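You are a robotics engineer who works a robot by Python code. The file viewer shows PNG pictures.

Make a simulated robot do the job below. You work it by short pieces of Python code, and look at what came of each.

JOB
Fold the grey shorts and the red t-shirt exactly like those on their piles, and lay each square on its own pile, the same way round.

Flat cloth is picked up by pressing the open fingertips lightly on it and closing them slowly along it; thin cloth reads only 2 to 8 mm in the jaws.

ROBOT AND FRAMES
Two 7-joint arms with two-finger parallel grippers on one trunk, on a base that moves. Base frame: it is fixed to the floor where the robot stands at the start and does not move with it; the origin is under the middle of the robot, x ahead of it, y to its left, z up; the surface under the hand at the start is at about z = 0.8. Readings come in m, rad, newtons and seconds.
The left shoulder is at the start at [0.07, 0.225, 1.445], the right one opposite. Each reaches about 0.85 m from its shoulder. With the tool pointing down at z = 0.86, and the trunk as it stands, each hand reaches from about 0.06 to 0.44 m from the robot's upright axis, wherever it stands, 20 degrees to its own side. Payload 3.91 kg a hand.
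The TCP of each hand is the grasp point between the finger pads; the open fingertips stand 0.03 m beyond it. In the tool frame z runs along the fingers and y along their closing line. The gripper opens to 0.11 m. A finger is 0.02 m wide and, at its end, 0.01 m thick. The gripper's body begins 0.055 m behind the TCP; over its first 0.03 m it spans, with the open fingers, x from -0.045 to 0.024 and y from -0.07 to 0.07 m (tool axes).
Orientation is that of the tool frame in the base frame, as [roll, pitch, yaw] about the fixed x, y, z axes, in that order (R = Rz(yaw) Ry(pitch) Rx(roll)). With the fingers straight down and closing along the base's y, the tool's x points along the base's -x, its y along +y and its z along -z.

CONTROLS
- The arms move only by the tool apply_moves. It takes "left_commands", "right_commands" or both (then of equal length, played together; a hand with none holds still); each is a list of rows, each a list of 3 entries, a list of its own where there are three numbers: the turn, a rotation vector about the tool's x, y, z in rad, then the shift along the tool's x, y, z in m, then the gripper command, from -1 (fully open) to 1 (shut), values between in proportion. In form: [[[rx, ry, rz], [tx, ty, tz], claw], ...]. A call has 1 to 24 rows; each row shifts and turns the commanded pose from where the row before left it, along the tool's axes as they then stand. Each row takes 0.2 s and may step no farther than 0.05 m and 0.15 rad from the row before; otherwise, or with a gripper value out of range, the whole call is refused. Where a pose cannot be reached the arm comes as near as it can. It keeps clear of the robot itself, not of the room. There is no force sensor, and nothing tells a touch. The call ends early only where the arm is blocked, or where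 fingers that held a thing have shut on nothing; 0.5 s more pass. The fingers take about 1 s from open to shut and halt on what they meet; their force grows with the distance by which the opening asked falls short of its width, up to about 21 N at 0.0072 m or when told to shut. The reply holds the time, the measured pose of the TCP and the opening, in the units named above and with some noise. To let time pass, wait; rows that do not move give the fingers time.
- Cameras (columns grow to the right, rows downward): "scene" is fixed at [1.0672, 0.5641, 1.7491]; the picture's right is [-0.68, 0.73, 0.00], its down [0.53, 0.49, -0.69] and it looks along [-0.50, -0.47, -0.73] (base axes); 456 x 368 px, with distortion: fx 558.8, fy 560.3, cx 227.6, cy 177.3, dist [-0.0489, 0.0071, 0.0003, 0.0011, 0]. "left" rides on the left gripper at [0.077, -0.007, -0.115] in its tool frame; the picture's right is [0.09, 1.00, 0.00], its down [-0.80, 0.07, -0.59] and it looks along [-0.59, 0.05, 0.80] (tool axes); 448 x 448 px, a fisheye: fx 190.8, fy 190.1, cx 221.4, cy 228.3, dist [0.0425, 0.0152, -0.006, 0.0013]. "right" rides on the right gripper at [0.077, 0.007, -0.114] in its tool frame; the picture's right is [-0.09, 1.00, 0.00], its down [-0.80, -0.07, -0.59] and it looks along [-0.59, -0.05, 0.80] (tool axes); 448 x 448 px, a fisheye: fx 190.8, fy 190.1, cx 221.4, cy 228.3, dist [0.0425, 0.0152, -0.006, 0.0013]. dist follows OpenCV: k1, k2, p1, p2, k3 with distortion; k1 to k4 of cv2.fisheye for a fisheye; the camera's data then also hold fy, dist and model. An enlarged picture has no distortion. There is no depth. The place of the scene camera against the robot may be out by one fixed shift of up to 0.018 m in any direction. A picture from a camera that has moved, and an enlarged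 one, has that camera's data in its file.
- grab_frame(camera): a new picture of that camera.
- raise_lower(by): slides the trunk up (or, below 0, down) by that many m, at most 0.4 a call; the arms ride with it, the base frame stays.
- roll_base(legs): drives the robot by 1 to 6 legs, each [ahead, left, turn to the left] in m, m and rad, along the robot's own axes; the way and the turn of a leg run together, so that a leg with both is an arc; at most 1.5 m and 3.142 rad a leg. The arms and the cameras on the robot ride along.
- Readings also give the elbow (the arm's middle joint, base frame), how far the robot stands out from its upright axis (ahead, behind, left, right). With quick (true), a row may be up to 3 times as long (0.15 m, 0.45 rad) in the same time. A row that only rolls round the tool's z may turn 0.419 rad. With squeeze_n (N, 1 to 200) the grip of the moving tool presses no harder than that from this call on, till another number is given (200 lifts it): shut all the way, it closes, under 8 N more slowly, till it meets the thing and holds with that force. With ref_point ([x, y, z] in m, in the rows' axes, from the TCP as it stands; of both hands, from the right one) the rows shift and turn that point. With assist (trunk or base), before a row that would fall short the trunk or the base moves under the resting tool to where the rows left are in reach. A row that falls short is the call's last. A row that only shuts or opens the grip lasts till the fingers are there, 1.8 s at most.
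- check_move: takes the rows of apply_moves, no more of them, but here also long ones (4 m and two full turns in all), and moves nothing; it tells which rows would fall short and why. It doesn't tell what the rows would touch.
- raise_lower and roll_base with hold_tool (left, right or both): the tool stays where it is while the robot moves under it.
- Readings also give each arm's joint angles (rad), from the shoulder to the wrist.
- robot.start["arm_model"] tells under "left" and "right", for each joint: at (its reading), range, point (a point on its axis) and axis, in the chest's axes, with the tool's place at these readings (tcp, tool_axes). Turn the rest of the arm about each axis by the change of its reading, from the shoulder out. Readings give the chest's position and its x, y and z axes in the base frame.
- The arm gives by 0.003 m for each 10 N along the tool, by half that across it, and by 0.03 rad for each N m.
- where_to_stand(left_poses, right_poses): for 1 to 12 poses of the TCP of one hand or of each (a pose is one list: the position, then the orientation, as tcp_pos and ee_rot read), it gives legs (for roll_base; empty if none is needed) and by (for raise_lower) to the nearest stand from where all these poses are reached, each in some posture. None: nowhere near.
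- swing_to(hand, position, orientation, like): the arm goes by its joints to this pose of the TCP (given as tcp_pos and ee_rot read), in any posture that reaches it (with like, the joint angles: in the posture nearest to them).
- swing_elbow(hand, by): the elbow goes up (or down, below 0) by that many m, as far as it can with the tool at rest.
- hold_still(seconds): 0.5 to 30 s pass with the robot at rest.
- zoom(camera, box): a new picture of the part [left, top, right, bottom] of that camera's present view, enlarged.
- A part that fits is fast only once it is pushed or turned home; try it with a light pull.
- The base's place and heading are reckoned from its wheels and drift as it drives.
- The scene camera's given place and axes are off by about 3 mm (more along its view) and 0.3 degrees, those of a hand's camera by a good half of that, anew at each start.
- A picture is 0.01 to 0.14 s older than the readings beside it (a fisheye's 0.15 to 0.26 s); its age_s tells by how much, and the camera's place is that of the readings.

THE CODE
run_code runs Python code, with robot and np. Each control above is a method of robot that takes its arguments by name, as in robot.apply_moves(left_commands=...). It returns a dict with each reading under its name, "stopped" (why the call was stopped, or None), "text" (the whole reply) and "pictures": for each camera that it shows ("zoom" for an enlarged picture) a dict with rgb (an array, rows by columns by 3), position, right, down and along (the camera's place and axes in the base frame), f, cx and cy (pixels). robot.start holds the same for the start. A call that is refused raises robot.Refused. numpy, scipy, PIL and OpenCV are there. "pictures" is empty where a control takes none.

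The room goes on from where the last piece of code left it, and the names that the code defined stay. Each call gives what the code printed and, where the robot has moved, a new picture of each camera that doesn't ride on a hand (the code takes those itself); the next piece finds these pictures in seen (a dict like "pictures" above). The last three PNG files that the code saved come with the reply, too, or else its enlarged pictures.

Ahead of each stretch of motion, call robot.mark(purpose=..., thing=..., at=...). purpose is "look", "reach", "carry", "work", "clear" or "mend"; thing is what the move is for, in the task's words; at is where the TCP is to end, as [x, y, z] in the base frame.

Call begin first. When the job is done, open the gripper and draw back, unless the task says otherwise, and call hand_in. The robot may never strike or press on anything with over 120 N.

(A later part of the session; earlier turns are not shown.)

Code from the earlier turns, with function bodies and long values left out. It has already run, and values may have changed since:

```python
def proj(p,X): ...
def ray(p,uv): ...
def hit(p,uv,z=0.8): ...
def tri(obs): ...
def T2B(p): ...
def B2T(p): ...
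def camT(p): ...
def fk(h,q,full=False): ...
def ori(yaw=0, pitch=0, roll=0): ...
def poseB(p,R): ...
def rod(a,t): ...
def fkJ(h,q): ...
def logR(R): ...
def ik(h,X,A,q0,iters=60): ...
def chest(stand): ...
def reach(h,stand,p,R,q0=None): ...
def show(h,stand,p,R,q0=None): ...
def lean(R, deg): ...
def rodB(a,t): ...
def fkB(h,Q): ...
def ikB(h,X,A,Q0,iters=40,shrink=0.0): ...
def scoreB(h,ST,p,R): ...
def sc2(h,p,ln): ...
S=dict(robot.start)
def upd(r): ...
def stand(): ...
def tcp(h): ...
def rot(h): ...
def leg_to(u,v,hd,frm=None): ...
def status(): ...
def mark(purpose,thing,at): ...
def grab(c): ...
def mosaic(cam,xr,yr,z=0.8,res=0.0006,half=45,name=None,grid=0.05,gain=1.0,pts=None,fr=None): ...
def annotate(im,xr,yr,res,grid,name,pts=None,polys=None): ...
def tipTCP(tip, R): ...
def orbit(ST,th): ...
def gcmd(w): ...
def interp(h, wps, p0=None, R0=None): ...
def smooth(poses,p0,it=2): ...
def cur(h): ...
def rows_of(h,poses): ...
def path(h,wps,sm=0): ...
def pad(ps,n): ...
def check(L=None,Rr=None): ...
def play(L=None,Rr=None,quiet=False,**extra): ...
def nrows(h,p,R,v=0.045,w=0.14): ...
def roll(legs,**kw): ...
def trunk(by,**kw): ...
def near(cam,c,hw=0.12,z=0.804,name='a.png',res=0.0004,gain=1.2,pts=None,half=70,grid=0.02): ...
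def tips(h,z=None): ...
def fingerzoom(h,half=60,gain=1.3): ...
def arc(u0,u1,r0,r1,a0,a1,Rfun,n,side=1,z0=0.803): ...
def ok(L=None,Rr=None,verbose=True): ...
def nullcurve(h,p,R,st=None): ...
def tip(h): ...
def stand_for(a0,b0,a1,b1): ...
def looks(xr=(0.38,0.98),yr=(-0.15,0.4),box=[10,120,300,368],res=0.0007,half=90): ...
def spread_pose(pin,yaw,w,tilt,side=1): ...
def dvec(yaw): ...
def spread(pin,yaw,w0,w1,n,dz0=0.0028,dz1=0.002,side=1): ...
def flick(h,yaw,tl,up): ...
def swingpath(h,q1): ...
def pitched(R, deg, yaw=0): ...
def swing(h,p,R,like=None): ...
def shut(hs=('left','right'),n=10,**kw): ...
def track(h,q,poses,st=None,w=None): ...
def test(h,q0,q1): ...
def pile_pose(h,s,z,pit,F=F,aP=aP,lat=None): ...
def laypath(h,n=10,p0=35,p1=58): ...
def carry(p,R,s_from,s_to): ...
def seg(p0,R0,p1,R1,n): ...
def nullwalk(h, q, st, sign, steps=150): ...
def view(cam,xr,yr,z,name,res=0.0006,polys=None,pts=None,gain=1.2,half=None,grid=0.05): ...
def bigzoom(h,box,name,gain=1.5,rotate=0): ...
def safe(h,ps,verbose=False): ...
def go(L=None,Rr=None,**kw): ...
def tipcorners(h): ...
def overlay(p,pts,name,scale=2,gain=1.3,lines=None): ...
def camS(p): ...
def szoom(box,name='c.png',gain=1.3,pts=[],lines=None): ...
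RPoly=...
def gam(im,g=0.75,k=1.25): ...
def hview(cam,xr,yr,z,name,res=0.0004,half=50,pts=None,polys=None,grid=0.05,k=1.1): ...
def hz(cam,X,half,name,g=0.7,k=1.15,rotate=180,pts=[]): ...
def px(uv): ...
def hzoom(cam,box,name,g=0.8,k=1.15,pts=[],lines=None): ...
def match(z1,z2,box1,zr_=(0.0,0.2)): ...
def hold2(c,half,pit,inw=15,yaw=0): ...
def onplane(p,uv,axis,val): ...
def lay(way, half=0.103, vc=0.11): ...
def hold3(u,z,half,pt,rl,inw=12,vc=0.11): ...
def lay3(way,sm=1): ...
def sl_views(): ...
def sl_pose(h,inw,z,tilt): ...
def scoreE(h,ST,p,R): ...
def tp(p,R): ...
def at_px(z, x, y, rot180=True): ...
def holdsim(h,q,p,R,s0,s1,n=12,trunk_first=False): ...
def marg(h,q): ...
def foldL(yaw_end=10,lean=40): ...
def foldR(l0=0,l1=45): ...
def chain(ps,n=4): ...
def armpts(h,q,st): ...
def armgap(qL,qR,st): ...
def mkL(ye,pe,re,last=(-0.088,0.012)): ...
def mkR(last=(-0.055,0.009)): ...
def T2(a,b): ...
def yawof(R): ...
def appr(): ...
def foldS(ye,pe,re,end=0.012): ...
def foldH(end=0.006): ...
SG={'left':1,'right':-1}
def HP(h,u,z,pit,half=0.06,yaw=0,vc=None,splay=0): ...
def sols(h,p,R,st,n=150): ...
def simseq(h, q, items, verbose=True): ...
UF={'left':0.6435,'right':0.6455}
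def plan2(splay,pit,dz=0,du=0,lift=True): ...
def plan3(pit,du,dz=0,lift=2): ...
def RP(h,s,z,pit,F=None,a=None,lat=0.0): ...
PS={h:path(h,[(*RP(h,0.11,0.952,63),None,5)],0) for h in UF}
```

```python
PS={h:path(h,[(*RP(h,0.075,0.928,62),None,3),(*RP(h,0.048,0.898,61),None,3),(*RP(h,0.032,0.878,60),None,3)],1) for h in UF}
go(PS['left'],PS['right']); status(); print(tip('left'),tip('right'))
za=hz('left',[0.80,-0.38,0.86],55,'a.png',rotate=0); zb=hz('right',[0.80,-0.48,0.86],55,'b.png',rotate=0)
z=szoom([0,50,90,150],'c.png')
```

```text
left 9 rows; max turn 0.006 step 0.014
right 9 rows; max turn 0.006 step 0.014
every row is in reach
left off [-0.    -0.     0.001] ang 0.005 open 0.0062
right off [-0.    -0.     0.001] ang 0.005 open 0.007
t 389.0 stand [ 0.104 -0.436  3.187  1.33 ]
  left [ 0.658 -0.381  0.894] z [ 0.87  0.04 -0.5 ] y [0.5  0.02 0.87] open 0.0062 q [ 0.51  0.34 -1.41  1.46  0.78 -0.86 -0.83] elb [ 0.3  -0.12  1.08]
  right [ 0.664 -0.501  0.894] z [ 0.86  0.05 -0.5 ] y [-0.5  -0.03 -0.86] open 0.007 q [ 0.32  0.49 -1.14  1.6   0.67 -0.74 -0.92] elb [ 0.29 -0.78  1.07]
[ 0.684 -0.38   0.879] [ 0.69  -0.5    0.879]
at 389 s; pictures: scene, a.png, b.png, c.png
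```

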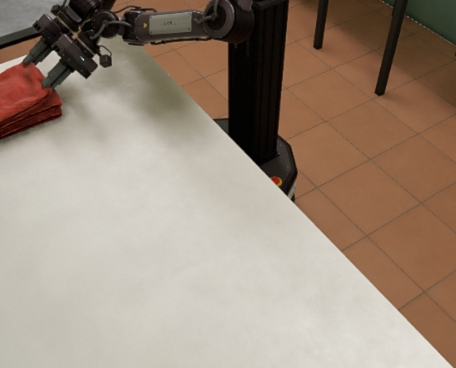

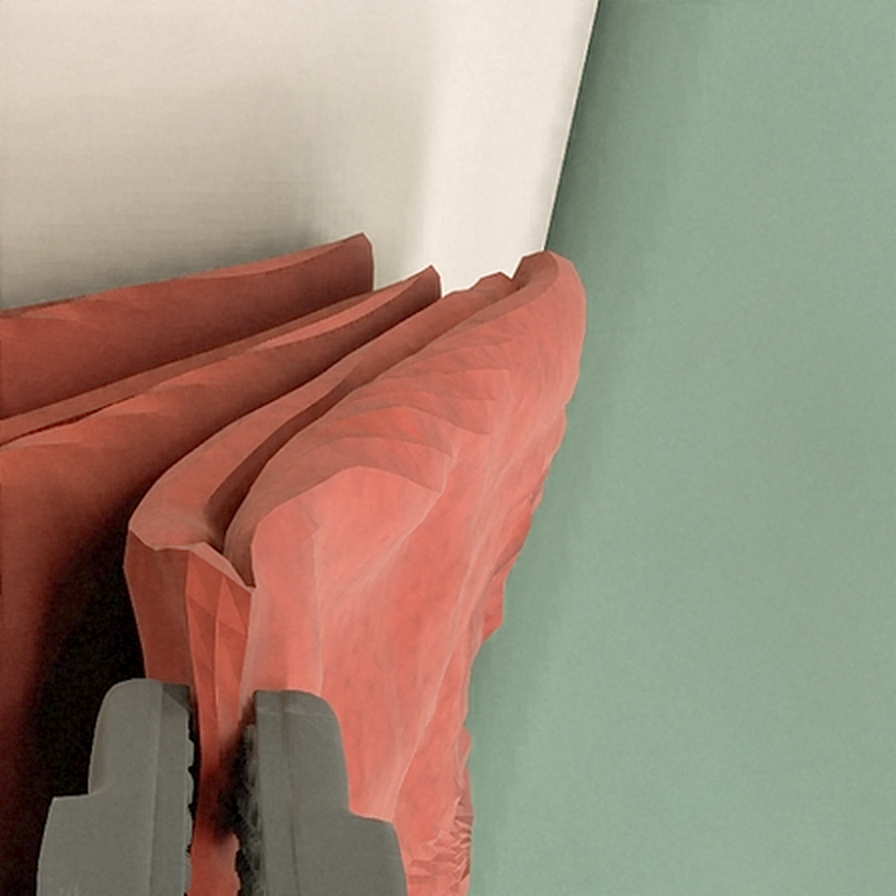

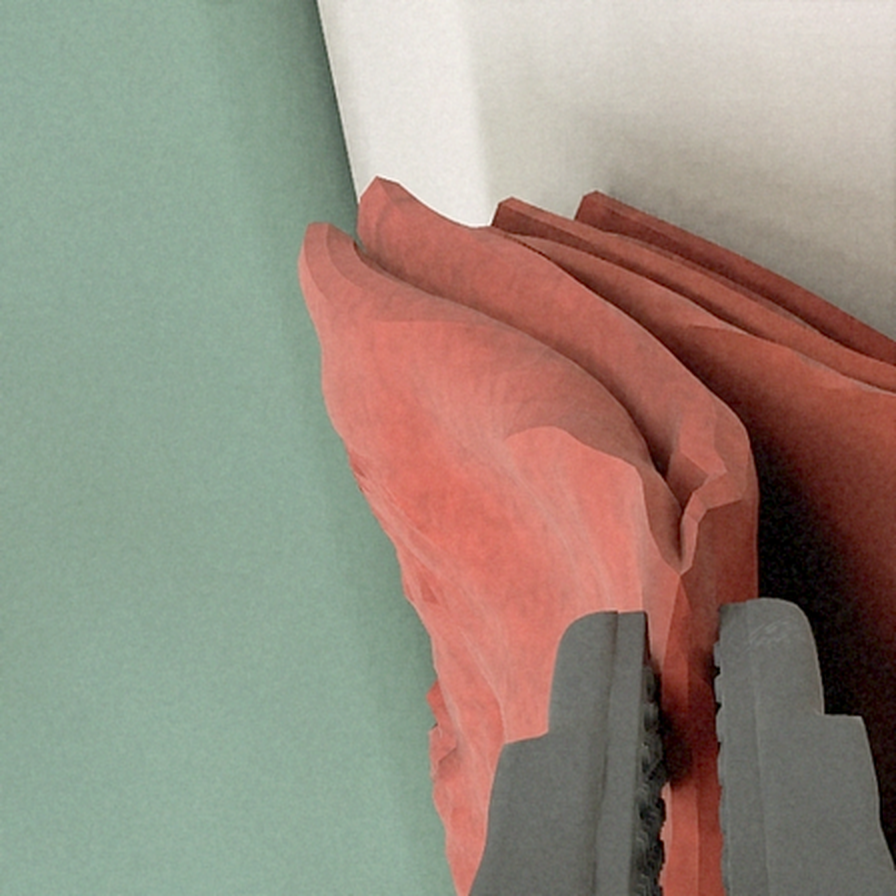

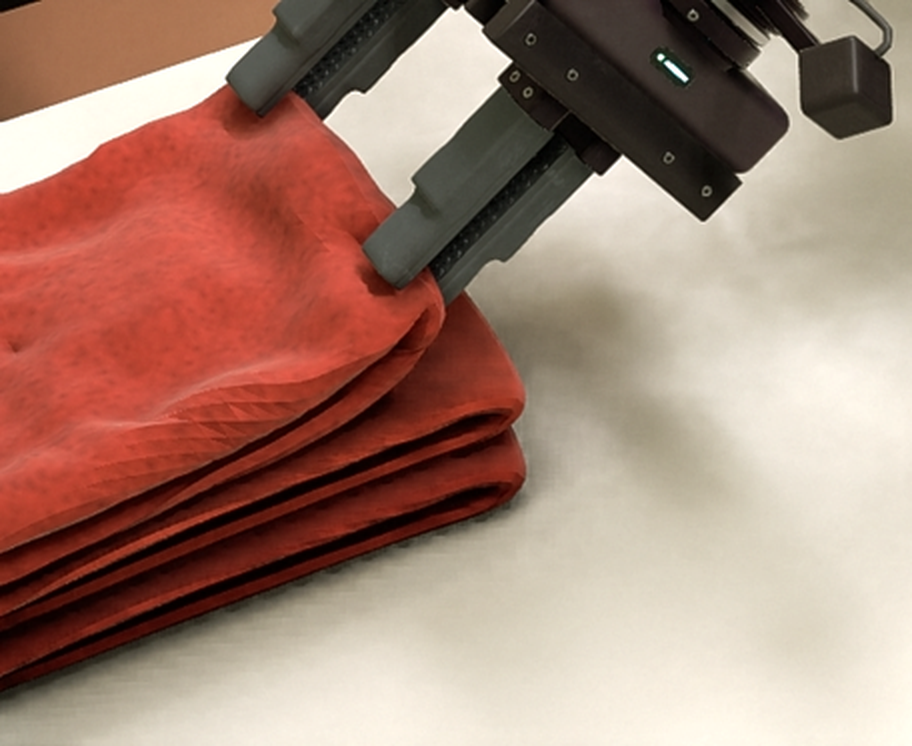

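```python
pts=[]
for h in UF:
    R=rot(h); t=tip(h); up=R[:,1]*np.sign(R[2,1]); w=S[h+'_opening']/2
    for sx in (-1,1): pts.append(t+up*(w+0.008)+R[:,0]*0.01*sx)
zs=szoom([0,50,90,150],'c.png',pts=pts)
print([np.round(proj(zs,p)*2) for p in pts])
for nm,(x,y),z in [('pile near-left top shirt',(521,410),0.833),('pile near-left low shirt',(524,475),0.812),('my fold corner',(443,310),0.88)]:
    print(nm,hit(zs,(x/2,y/2),z))
view('left',(0.58,0.80),(-0.56,-0.30),0.835,'a.png',res=0.0004,polys=[RPoly],half=50)
view('right',(0.58,0.80),(-0.58,-0.32),0.835,'b.png',res=0.0004,polys=[RPoly],half=50)
```

```text
[array([361., 286.]), array([386., 315.]), array([243., 146.]), array([220., 119.])]
pile near-left top shirt [ 0.654 -0.369  0.833]
pile near-left low shirt [ 0.66  -0.362  0.812]
my fold corner [ 0.669 -0.374  0.88 ]
at 389 s; pictures: c.png, a.png, b.png
```

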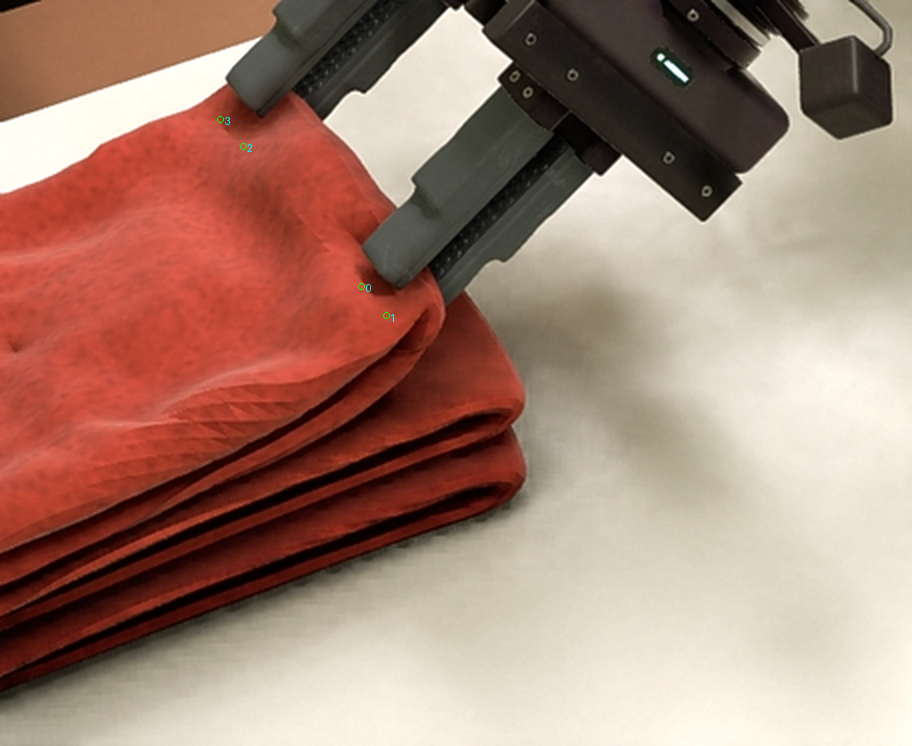

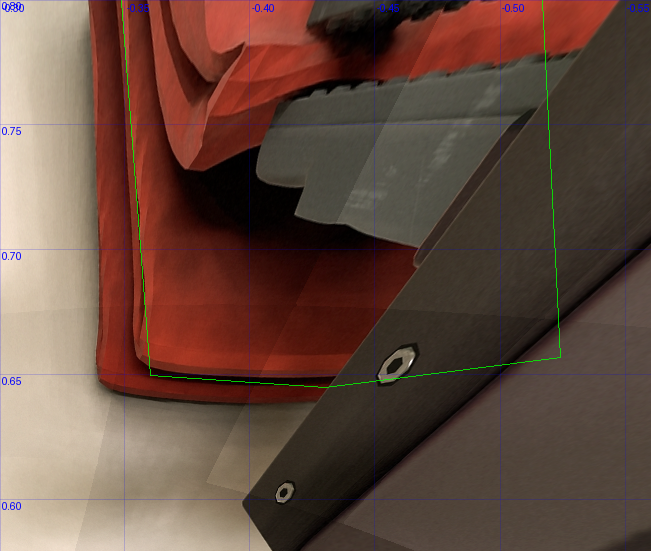

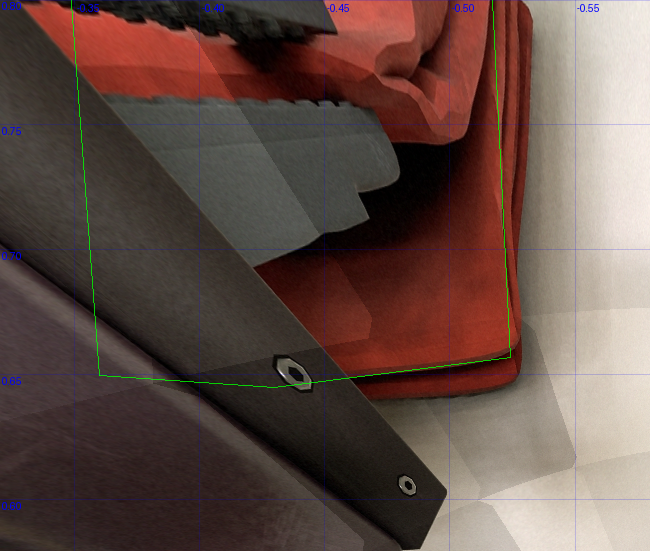

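```python
FR_=np.array([0.655,-0.4405])
PS={h:path(h,[(*RP(h,0.017,0.864,60),None,4)]) for h in UF}
go(PS['left'],PS['right'])
PS={}
for h in UF:
    p,R=cur(h); up=R[:,1]*np.sign(R[2,1])
    PS[h]=path(h,[(p+up*0.003,None,gcmd(0.026),2),(p+up*0.008,None,None,2),(*RP(h,-0.028,0.872,60),None,4),(*RP(h,-0.02,0.92,50),None,3),(*RP(h,0.02,1.0,35,lat=0.02*SG[h]),gcmd(0.06),5)])
mark('clear','red t-shirt',PS['left'][-1][0])
go(PS['left'],PS['right']); status(); print(tip('left'),tip('right'))
view('left',(0.58,0.95),(-0.62,-0.27),0.855,'a.png',res=0.0005,polys=[RPoly],half=50)
view('right',(0.58,0.95),(-0.62,-0.27),0.855,'b.png',res=0.0005,polys=[RPoly],half=50)
z=szoom([0,50,90,150],'c.png')
```

```text
left 4 rows; max turn 0.000 step 0.005
right 4 rows; max turn 0.000 step 0.005
every row is in reach
left off [-0.     0.     0.001] ang 0.004 open 0.0062
right off [-0.    -0.     0.001] ang 0.005 open 0.007
left 16 rows; max turn 0.058 step 0.020
right 16 rows; max turn 0.058 step 0.020
every row is in reach
left off [-0.     0.     0.001] ang 0.004 open 0.0603
right off [0.    0.    0.001] ang 0.004 open 0.0603
t 393.9 stand [ 0.104 -0.436  3.187  1.33 ]
  left [ 0.653 -0.36   1.025] z [ 0.57  0.03 -0.82] y [0.82 0.05 0.57] open 0.0603 q [ 0.37  0.19 -0.73  1.83  0.32 -1.51 -1.14] elb [ 0.28 -0.15  1.06]
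  right [ 0.662 -0.52   1.025] z [ 0.57  0.03 -0.82] y [-0.82 -0.04 -0.57] open 0.0603 q [ 0.2   0.2  -0.44  1.93  0.03 -1.48 -1.12] elb [ 0.27 -0.7   1.04]
[ 0.67  -0.359  1.001] [ 0.679 -0.519  1.001]
at 394 s; pictures: scene, a.png, b.png, c.png
```

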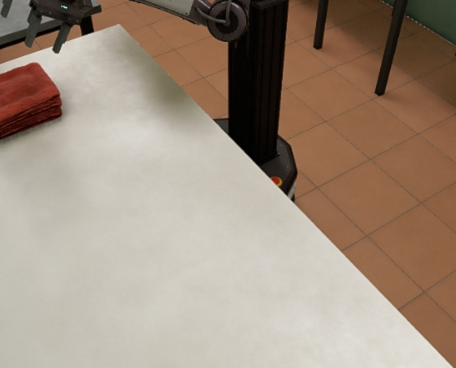

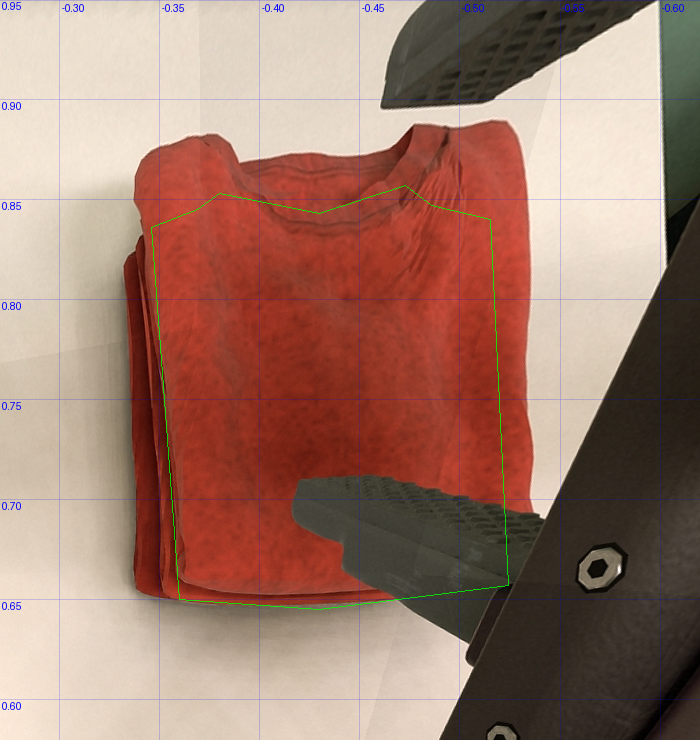

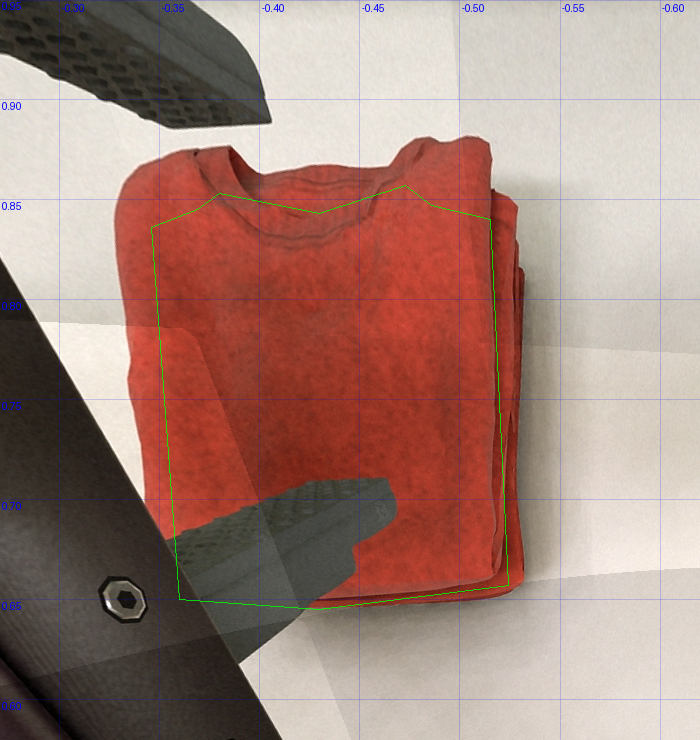

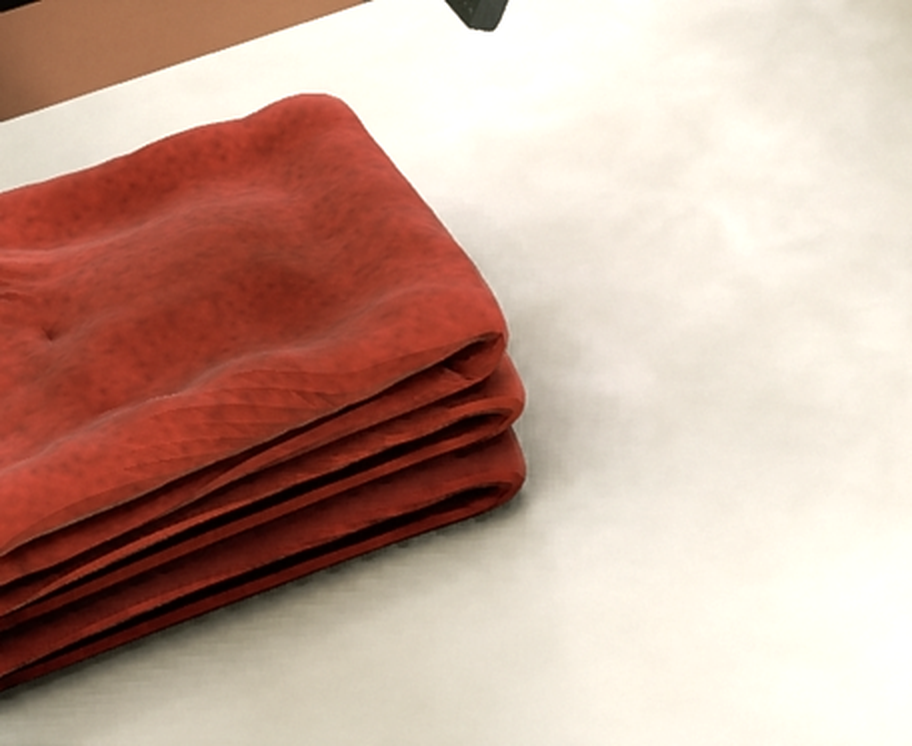

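```python
za=hz('left',[0.83,-0.42,0.86],42,'a.png',rotate=90); zb=hz('right',[0.83,-0.45,0.86],42,'b.png',rotate=-90)
```

```text
at 394 s; pictures: a.png, b.png
```

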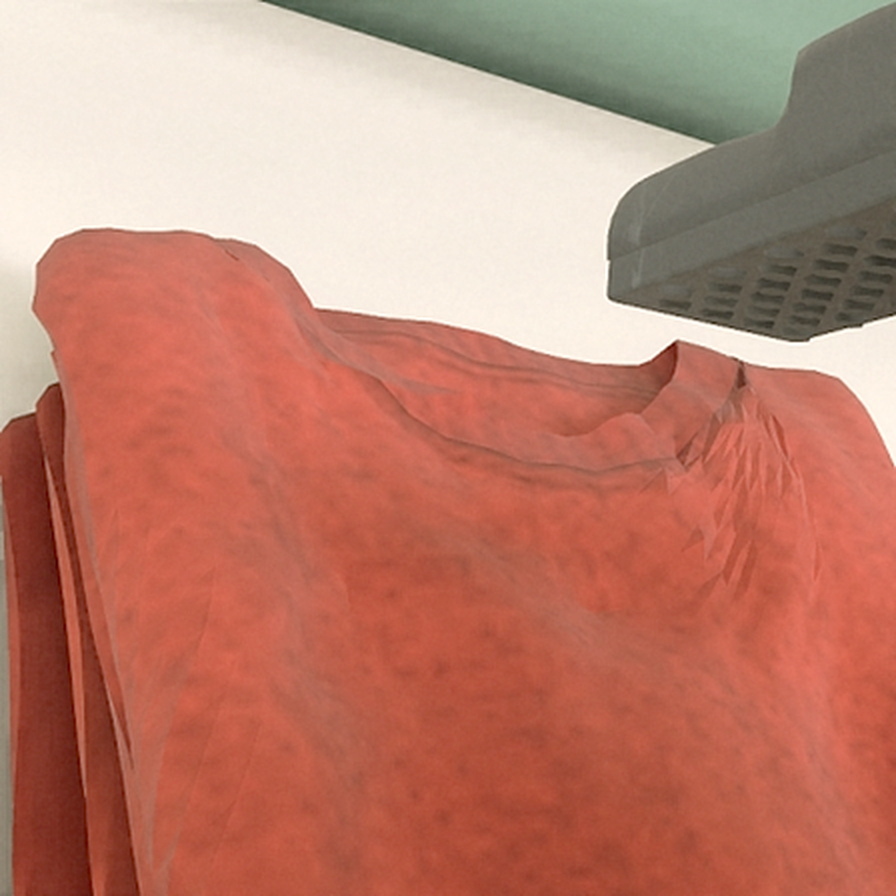

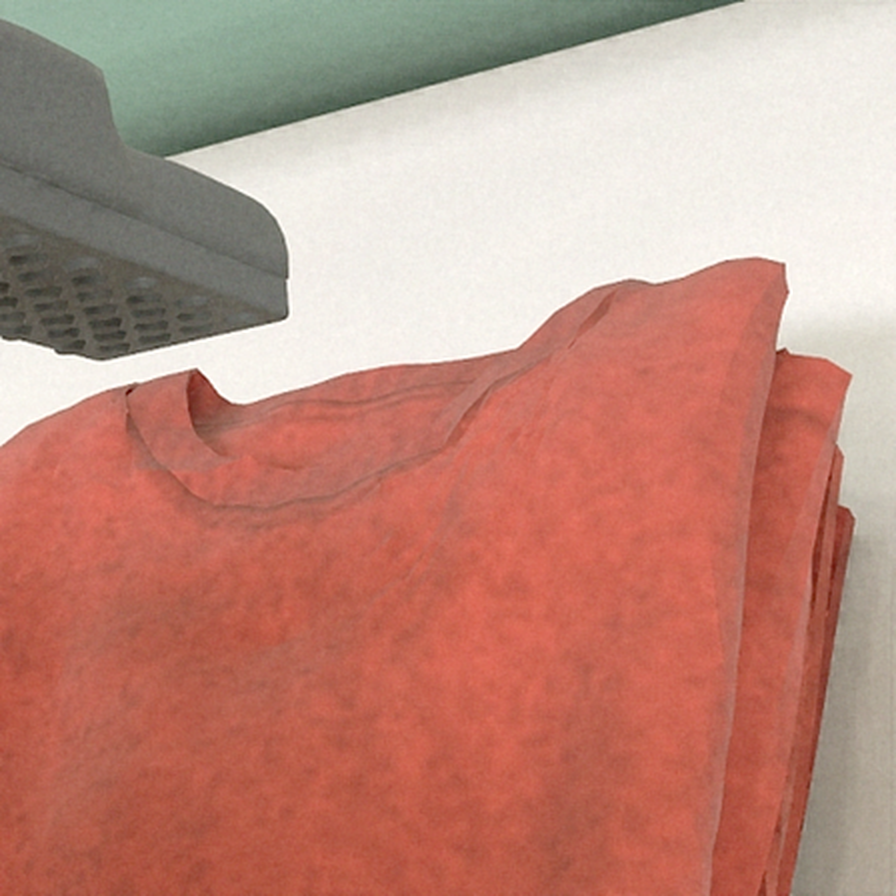

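```python
def rawL(x,y): return ((896-y)/2,x/2)
def rawR(x,y): return (y/2,(896-x)/2)
for nm,a,b in [('L collar notch',(232,253),(130,392)),('R collar notch',(742,365),(612,295)),('R shoulder',(845,380),(775,261)),('neck front mid',(560,472),(300,508)),('back collar mid',(490,338),(390,367)),('L collar bottom',(315,308),(235,403)),('R collar top',(680,343),(560,310))]:
    print(nm,tri([(za,rawL(*a)),(zb,rawR(*b))]))
print('hem R corner',[hit(zb,rawR(850,375),z) for z in (0.84,0.85,0.86)])
print('pile R corner',[hit(zb,rawR(842,455),z) for z in (0.825,0.83)], [hit(zb,rawR(853,515),z) for z in (0.805,0.81)])
print('pile L corner',[hit(za,rawL(45,392),z) for z in (0.825,0.83)], [hit(za,rawL(5,425),z) for z in (0.805,0.81)])
print('L shoulder',[hit(za,rawL(45,255),z) for z in (0.85,0.86,0.87)])
```

```text
L collar notch (array([ 0.869, -0.371,  0.861]), array([0.002, 0.002]))
R collar notch (array([ 0.87 , -0.485,  0.865]), array([0.002, 0.002]))
R shoulder (array([ 0.874, -0.515,  0.865]), array([0.003, 0.003]))
neck front mid (array([ 0.821, -0.431,  0.868]), array([0.002, 0.002]))
back collar mid (array([ 0.876, -0.431,  0.849]), array([0.002, 0.002]))
L collar bottom (array([ 0.874, -0.392,  0.848]), array([0.002, 0.002]))
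R collar top (array([ 0.876, -0.472,  0.86 ]), array([0.004, 0.004]))
hem R corner [array([ 0.861, -0.524,  0.84 ]), array([ 0.851, -0.527,  0.85 ]), array([ 0.842, -0.53 ,  0.86 ])]
pile R corner [array([ 0.854, -0.52 ,  0.825]), array([ 0.85 , -0.522,  0.83 ])] [array([ 0.856, -0.518,  0.805]), array([ 0.852, -0.52 ,  0.81 ])]
pile L corner [array([ 0.86 , -0.345,  0.825]), array([ 0.855, -0.344,  0.83 ])] [array([ 0.867, -0.342,  0.805]), array([ 0.863, -0.341,  0.81 ])]
L shoulder [array([ 0.871, -0.34 ,  0.85 ]), array([ 0.86 , -0.338,  0.86 ]), array([ 0.849, -0.336,  0.87 ])]
at 394 s; pictures: none, as the robot has not moved
```

```python
PS={h:path(h,[(*RP(h,-0.13,1.06,38,lat=0.07*SG[h]),-1.0,7)]) for h in UF}
mark('clear','red t-shirt',PS['left'][-1][0])
go(PS['left'],PS['right']); status()
za=hz('left',[0.76,-0.43,0.85],42,'a.png',rotate=90)
for cam in ('left','right'):
    p=camT(grab(cam)); print(cam,proj(p,np.array([0.66,0.87,0.84])))
try: zb=hz('left',[0.66,0.87,0.84],25,'b.png',rotate=90)
except Exception as e: print(e)
z=szoom([0,50,90,150],'c.png')
```

```text
left 7 rows; max turn 0.007 step 0.024
right 7 rows; max turn 0.007 step 0.024
every row is in reach
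left off [-0.001 -0.001 -0.   ] ang 0.004 open 0.1095
right off [-0.     0.001 -0.   ] ang 0.004 open 0.1097
t 398.0 stand [ 0.104 -0.436  3.187  1.33 ]
  left [ 0.499 -0.319  1.083] z [ 0.61  0.03 -0.79] y [0.79 0.04 0.61] open 0.1095 q [ 0.29  0.67 -0.94  2.45  0.34 -1.7  -0.82] elb [ 0.23 -0.03  1.1 ]
  right [ 0.513 -0.578  1.084] z [ 0.61  0.03 -0.79] y [-0.79 -0.04 -0.61] open 0.1097 q [ 0.39  0.89 -1.13  2.52  1.2  -1.65 -1.47] elb [ 0.29 -0.87  1.15]
left [-10000. -10000.]
right [234.296 354.096]
at 398 s; pictures: scene, a.png, b.png, c.png
```

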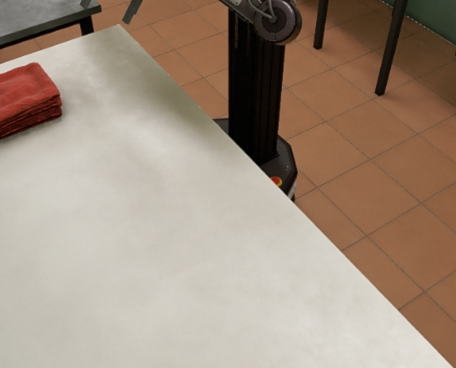

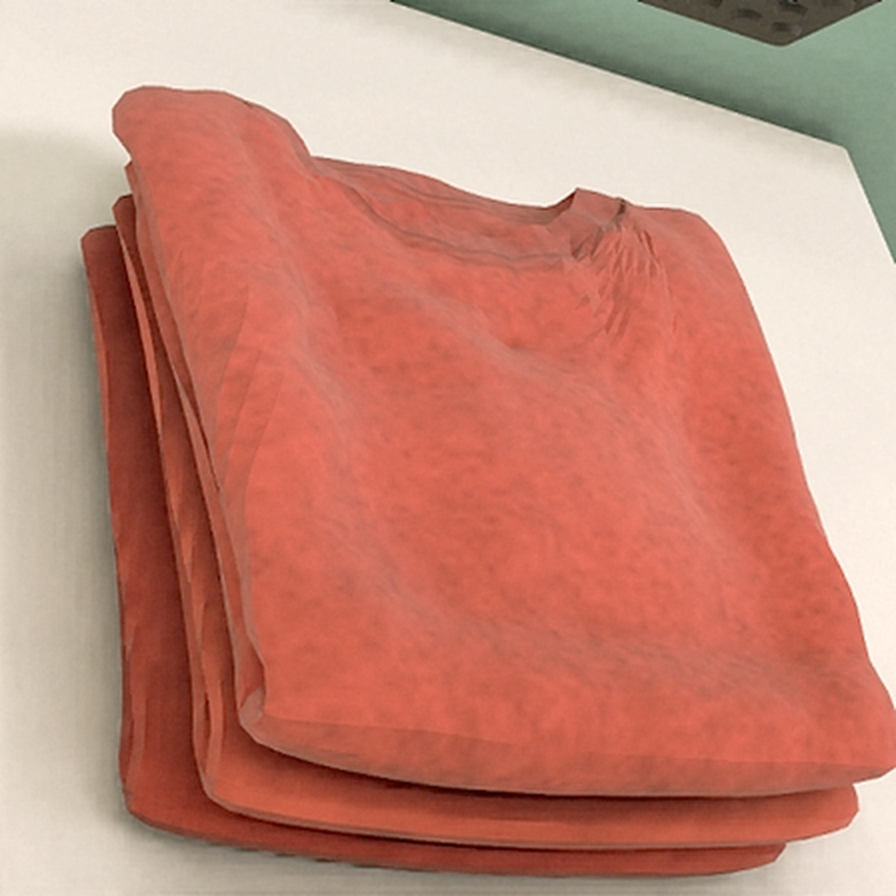

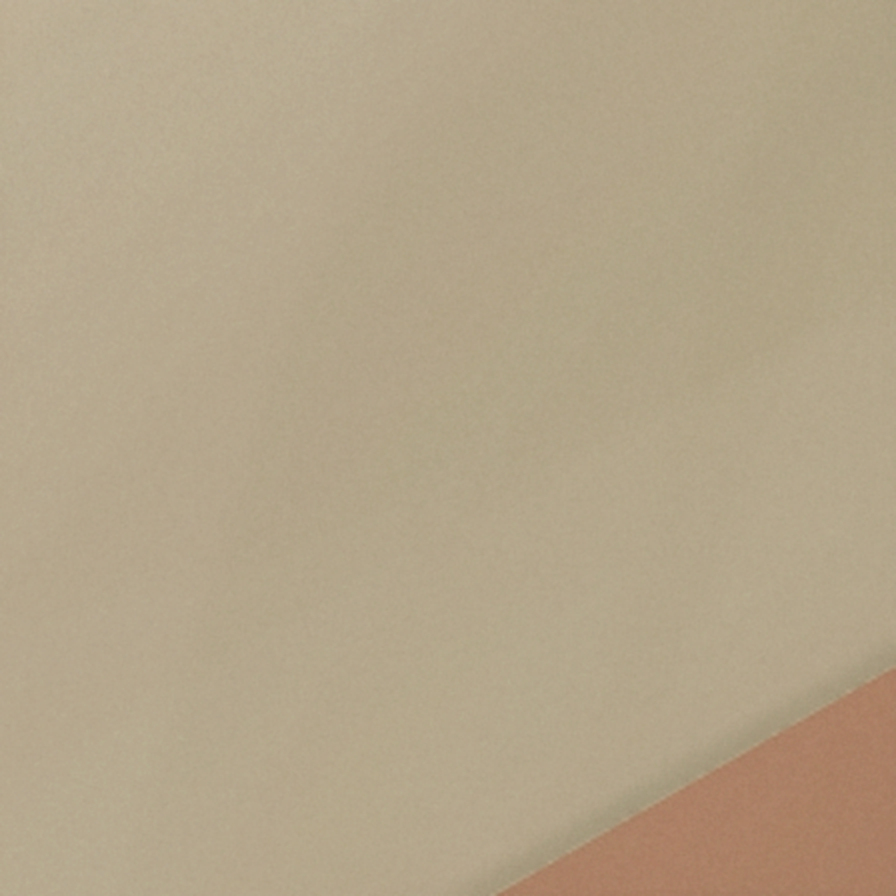

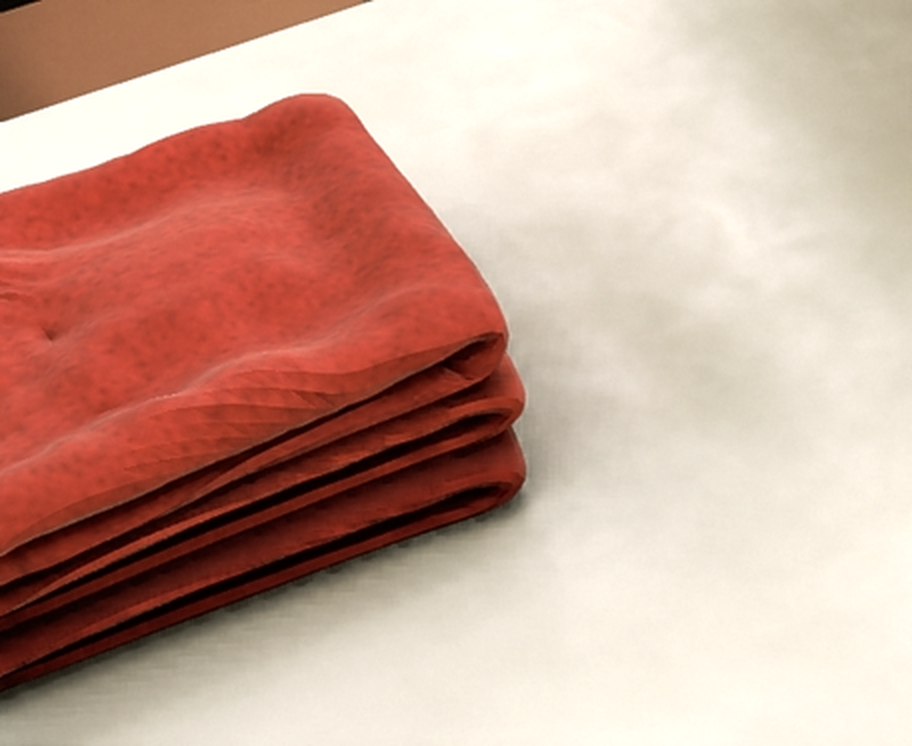

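```python
zb=hz('right',[0.66,0.87,0.84],40,'b.png',rotate=0)
```

```text
at 398 s; pictures: b.png
```

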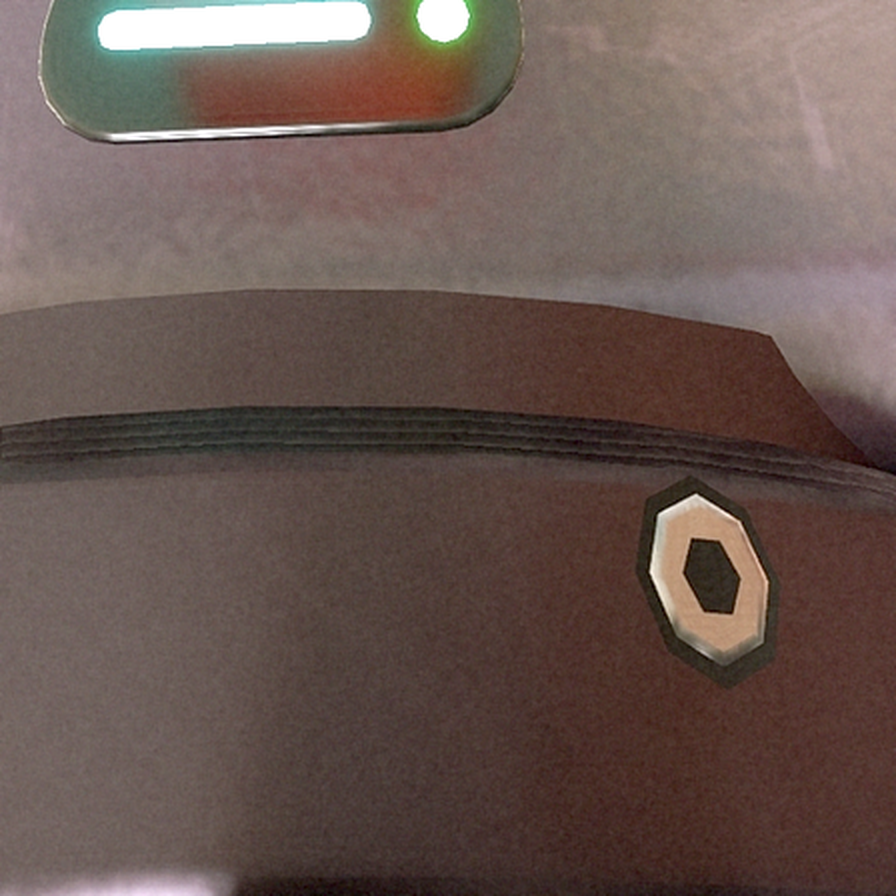

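Request:
hand_in()

```text
Handed in.
```

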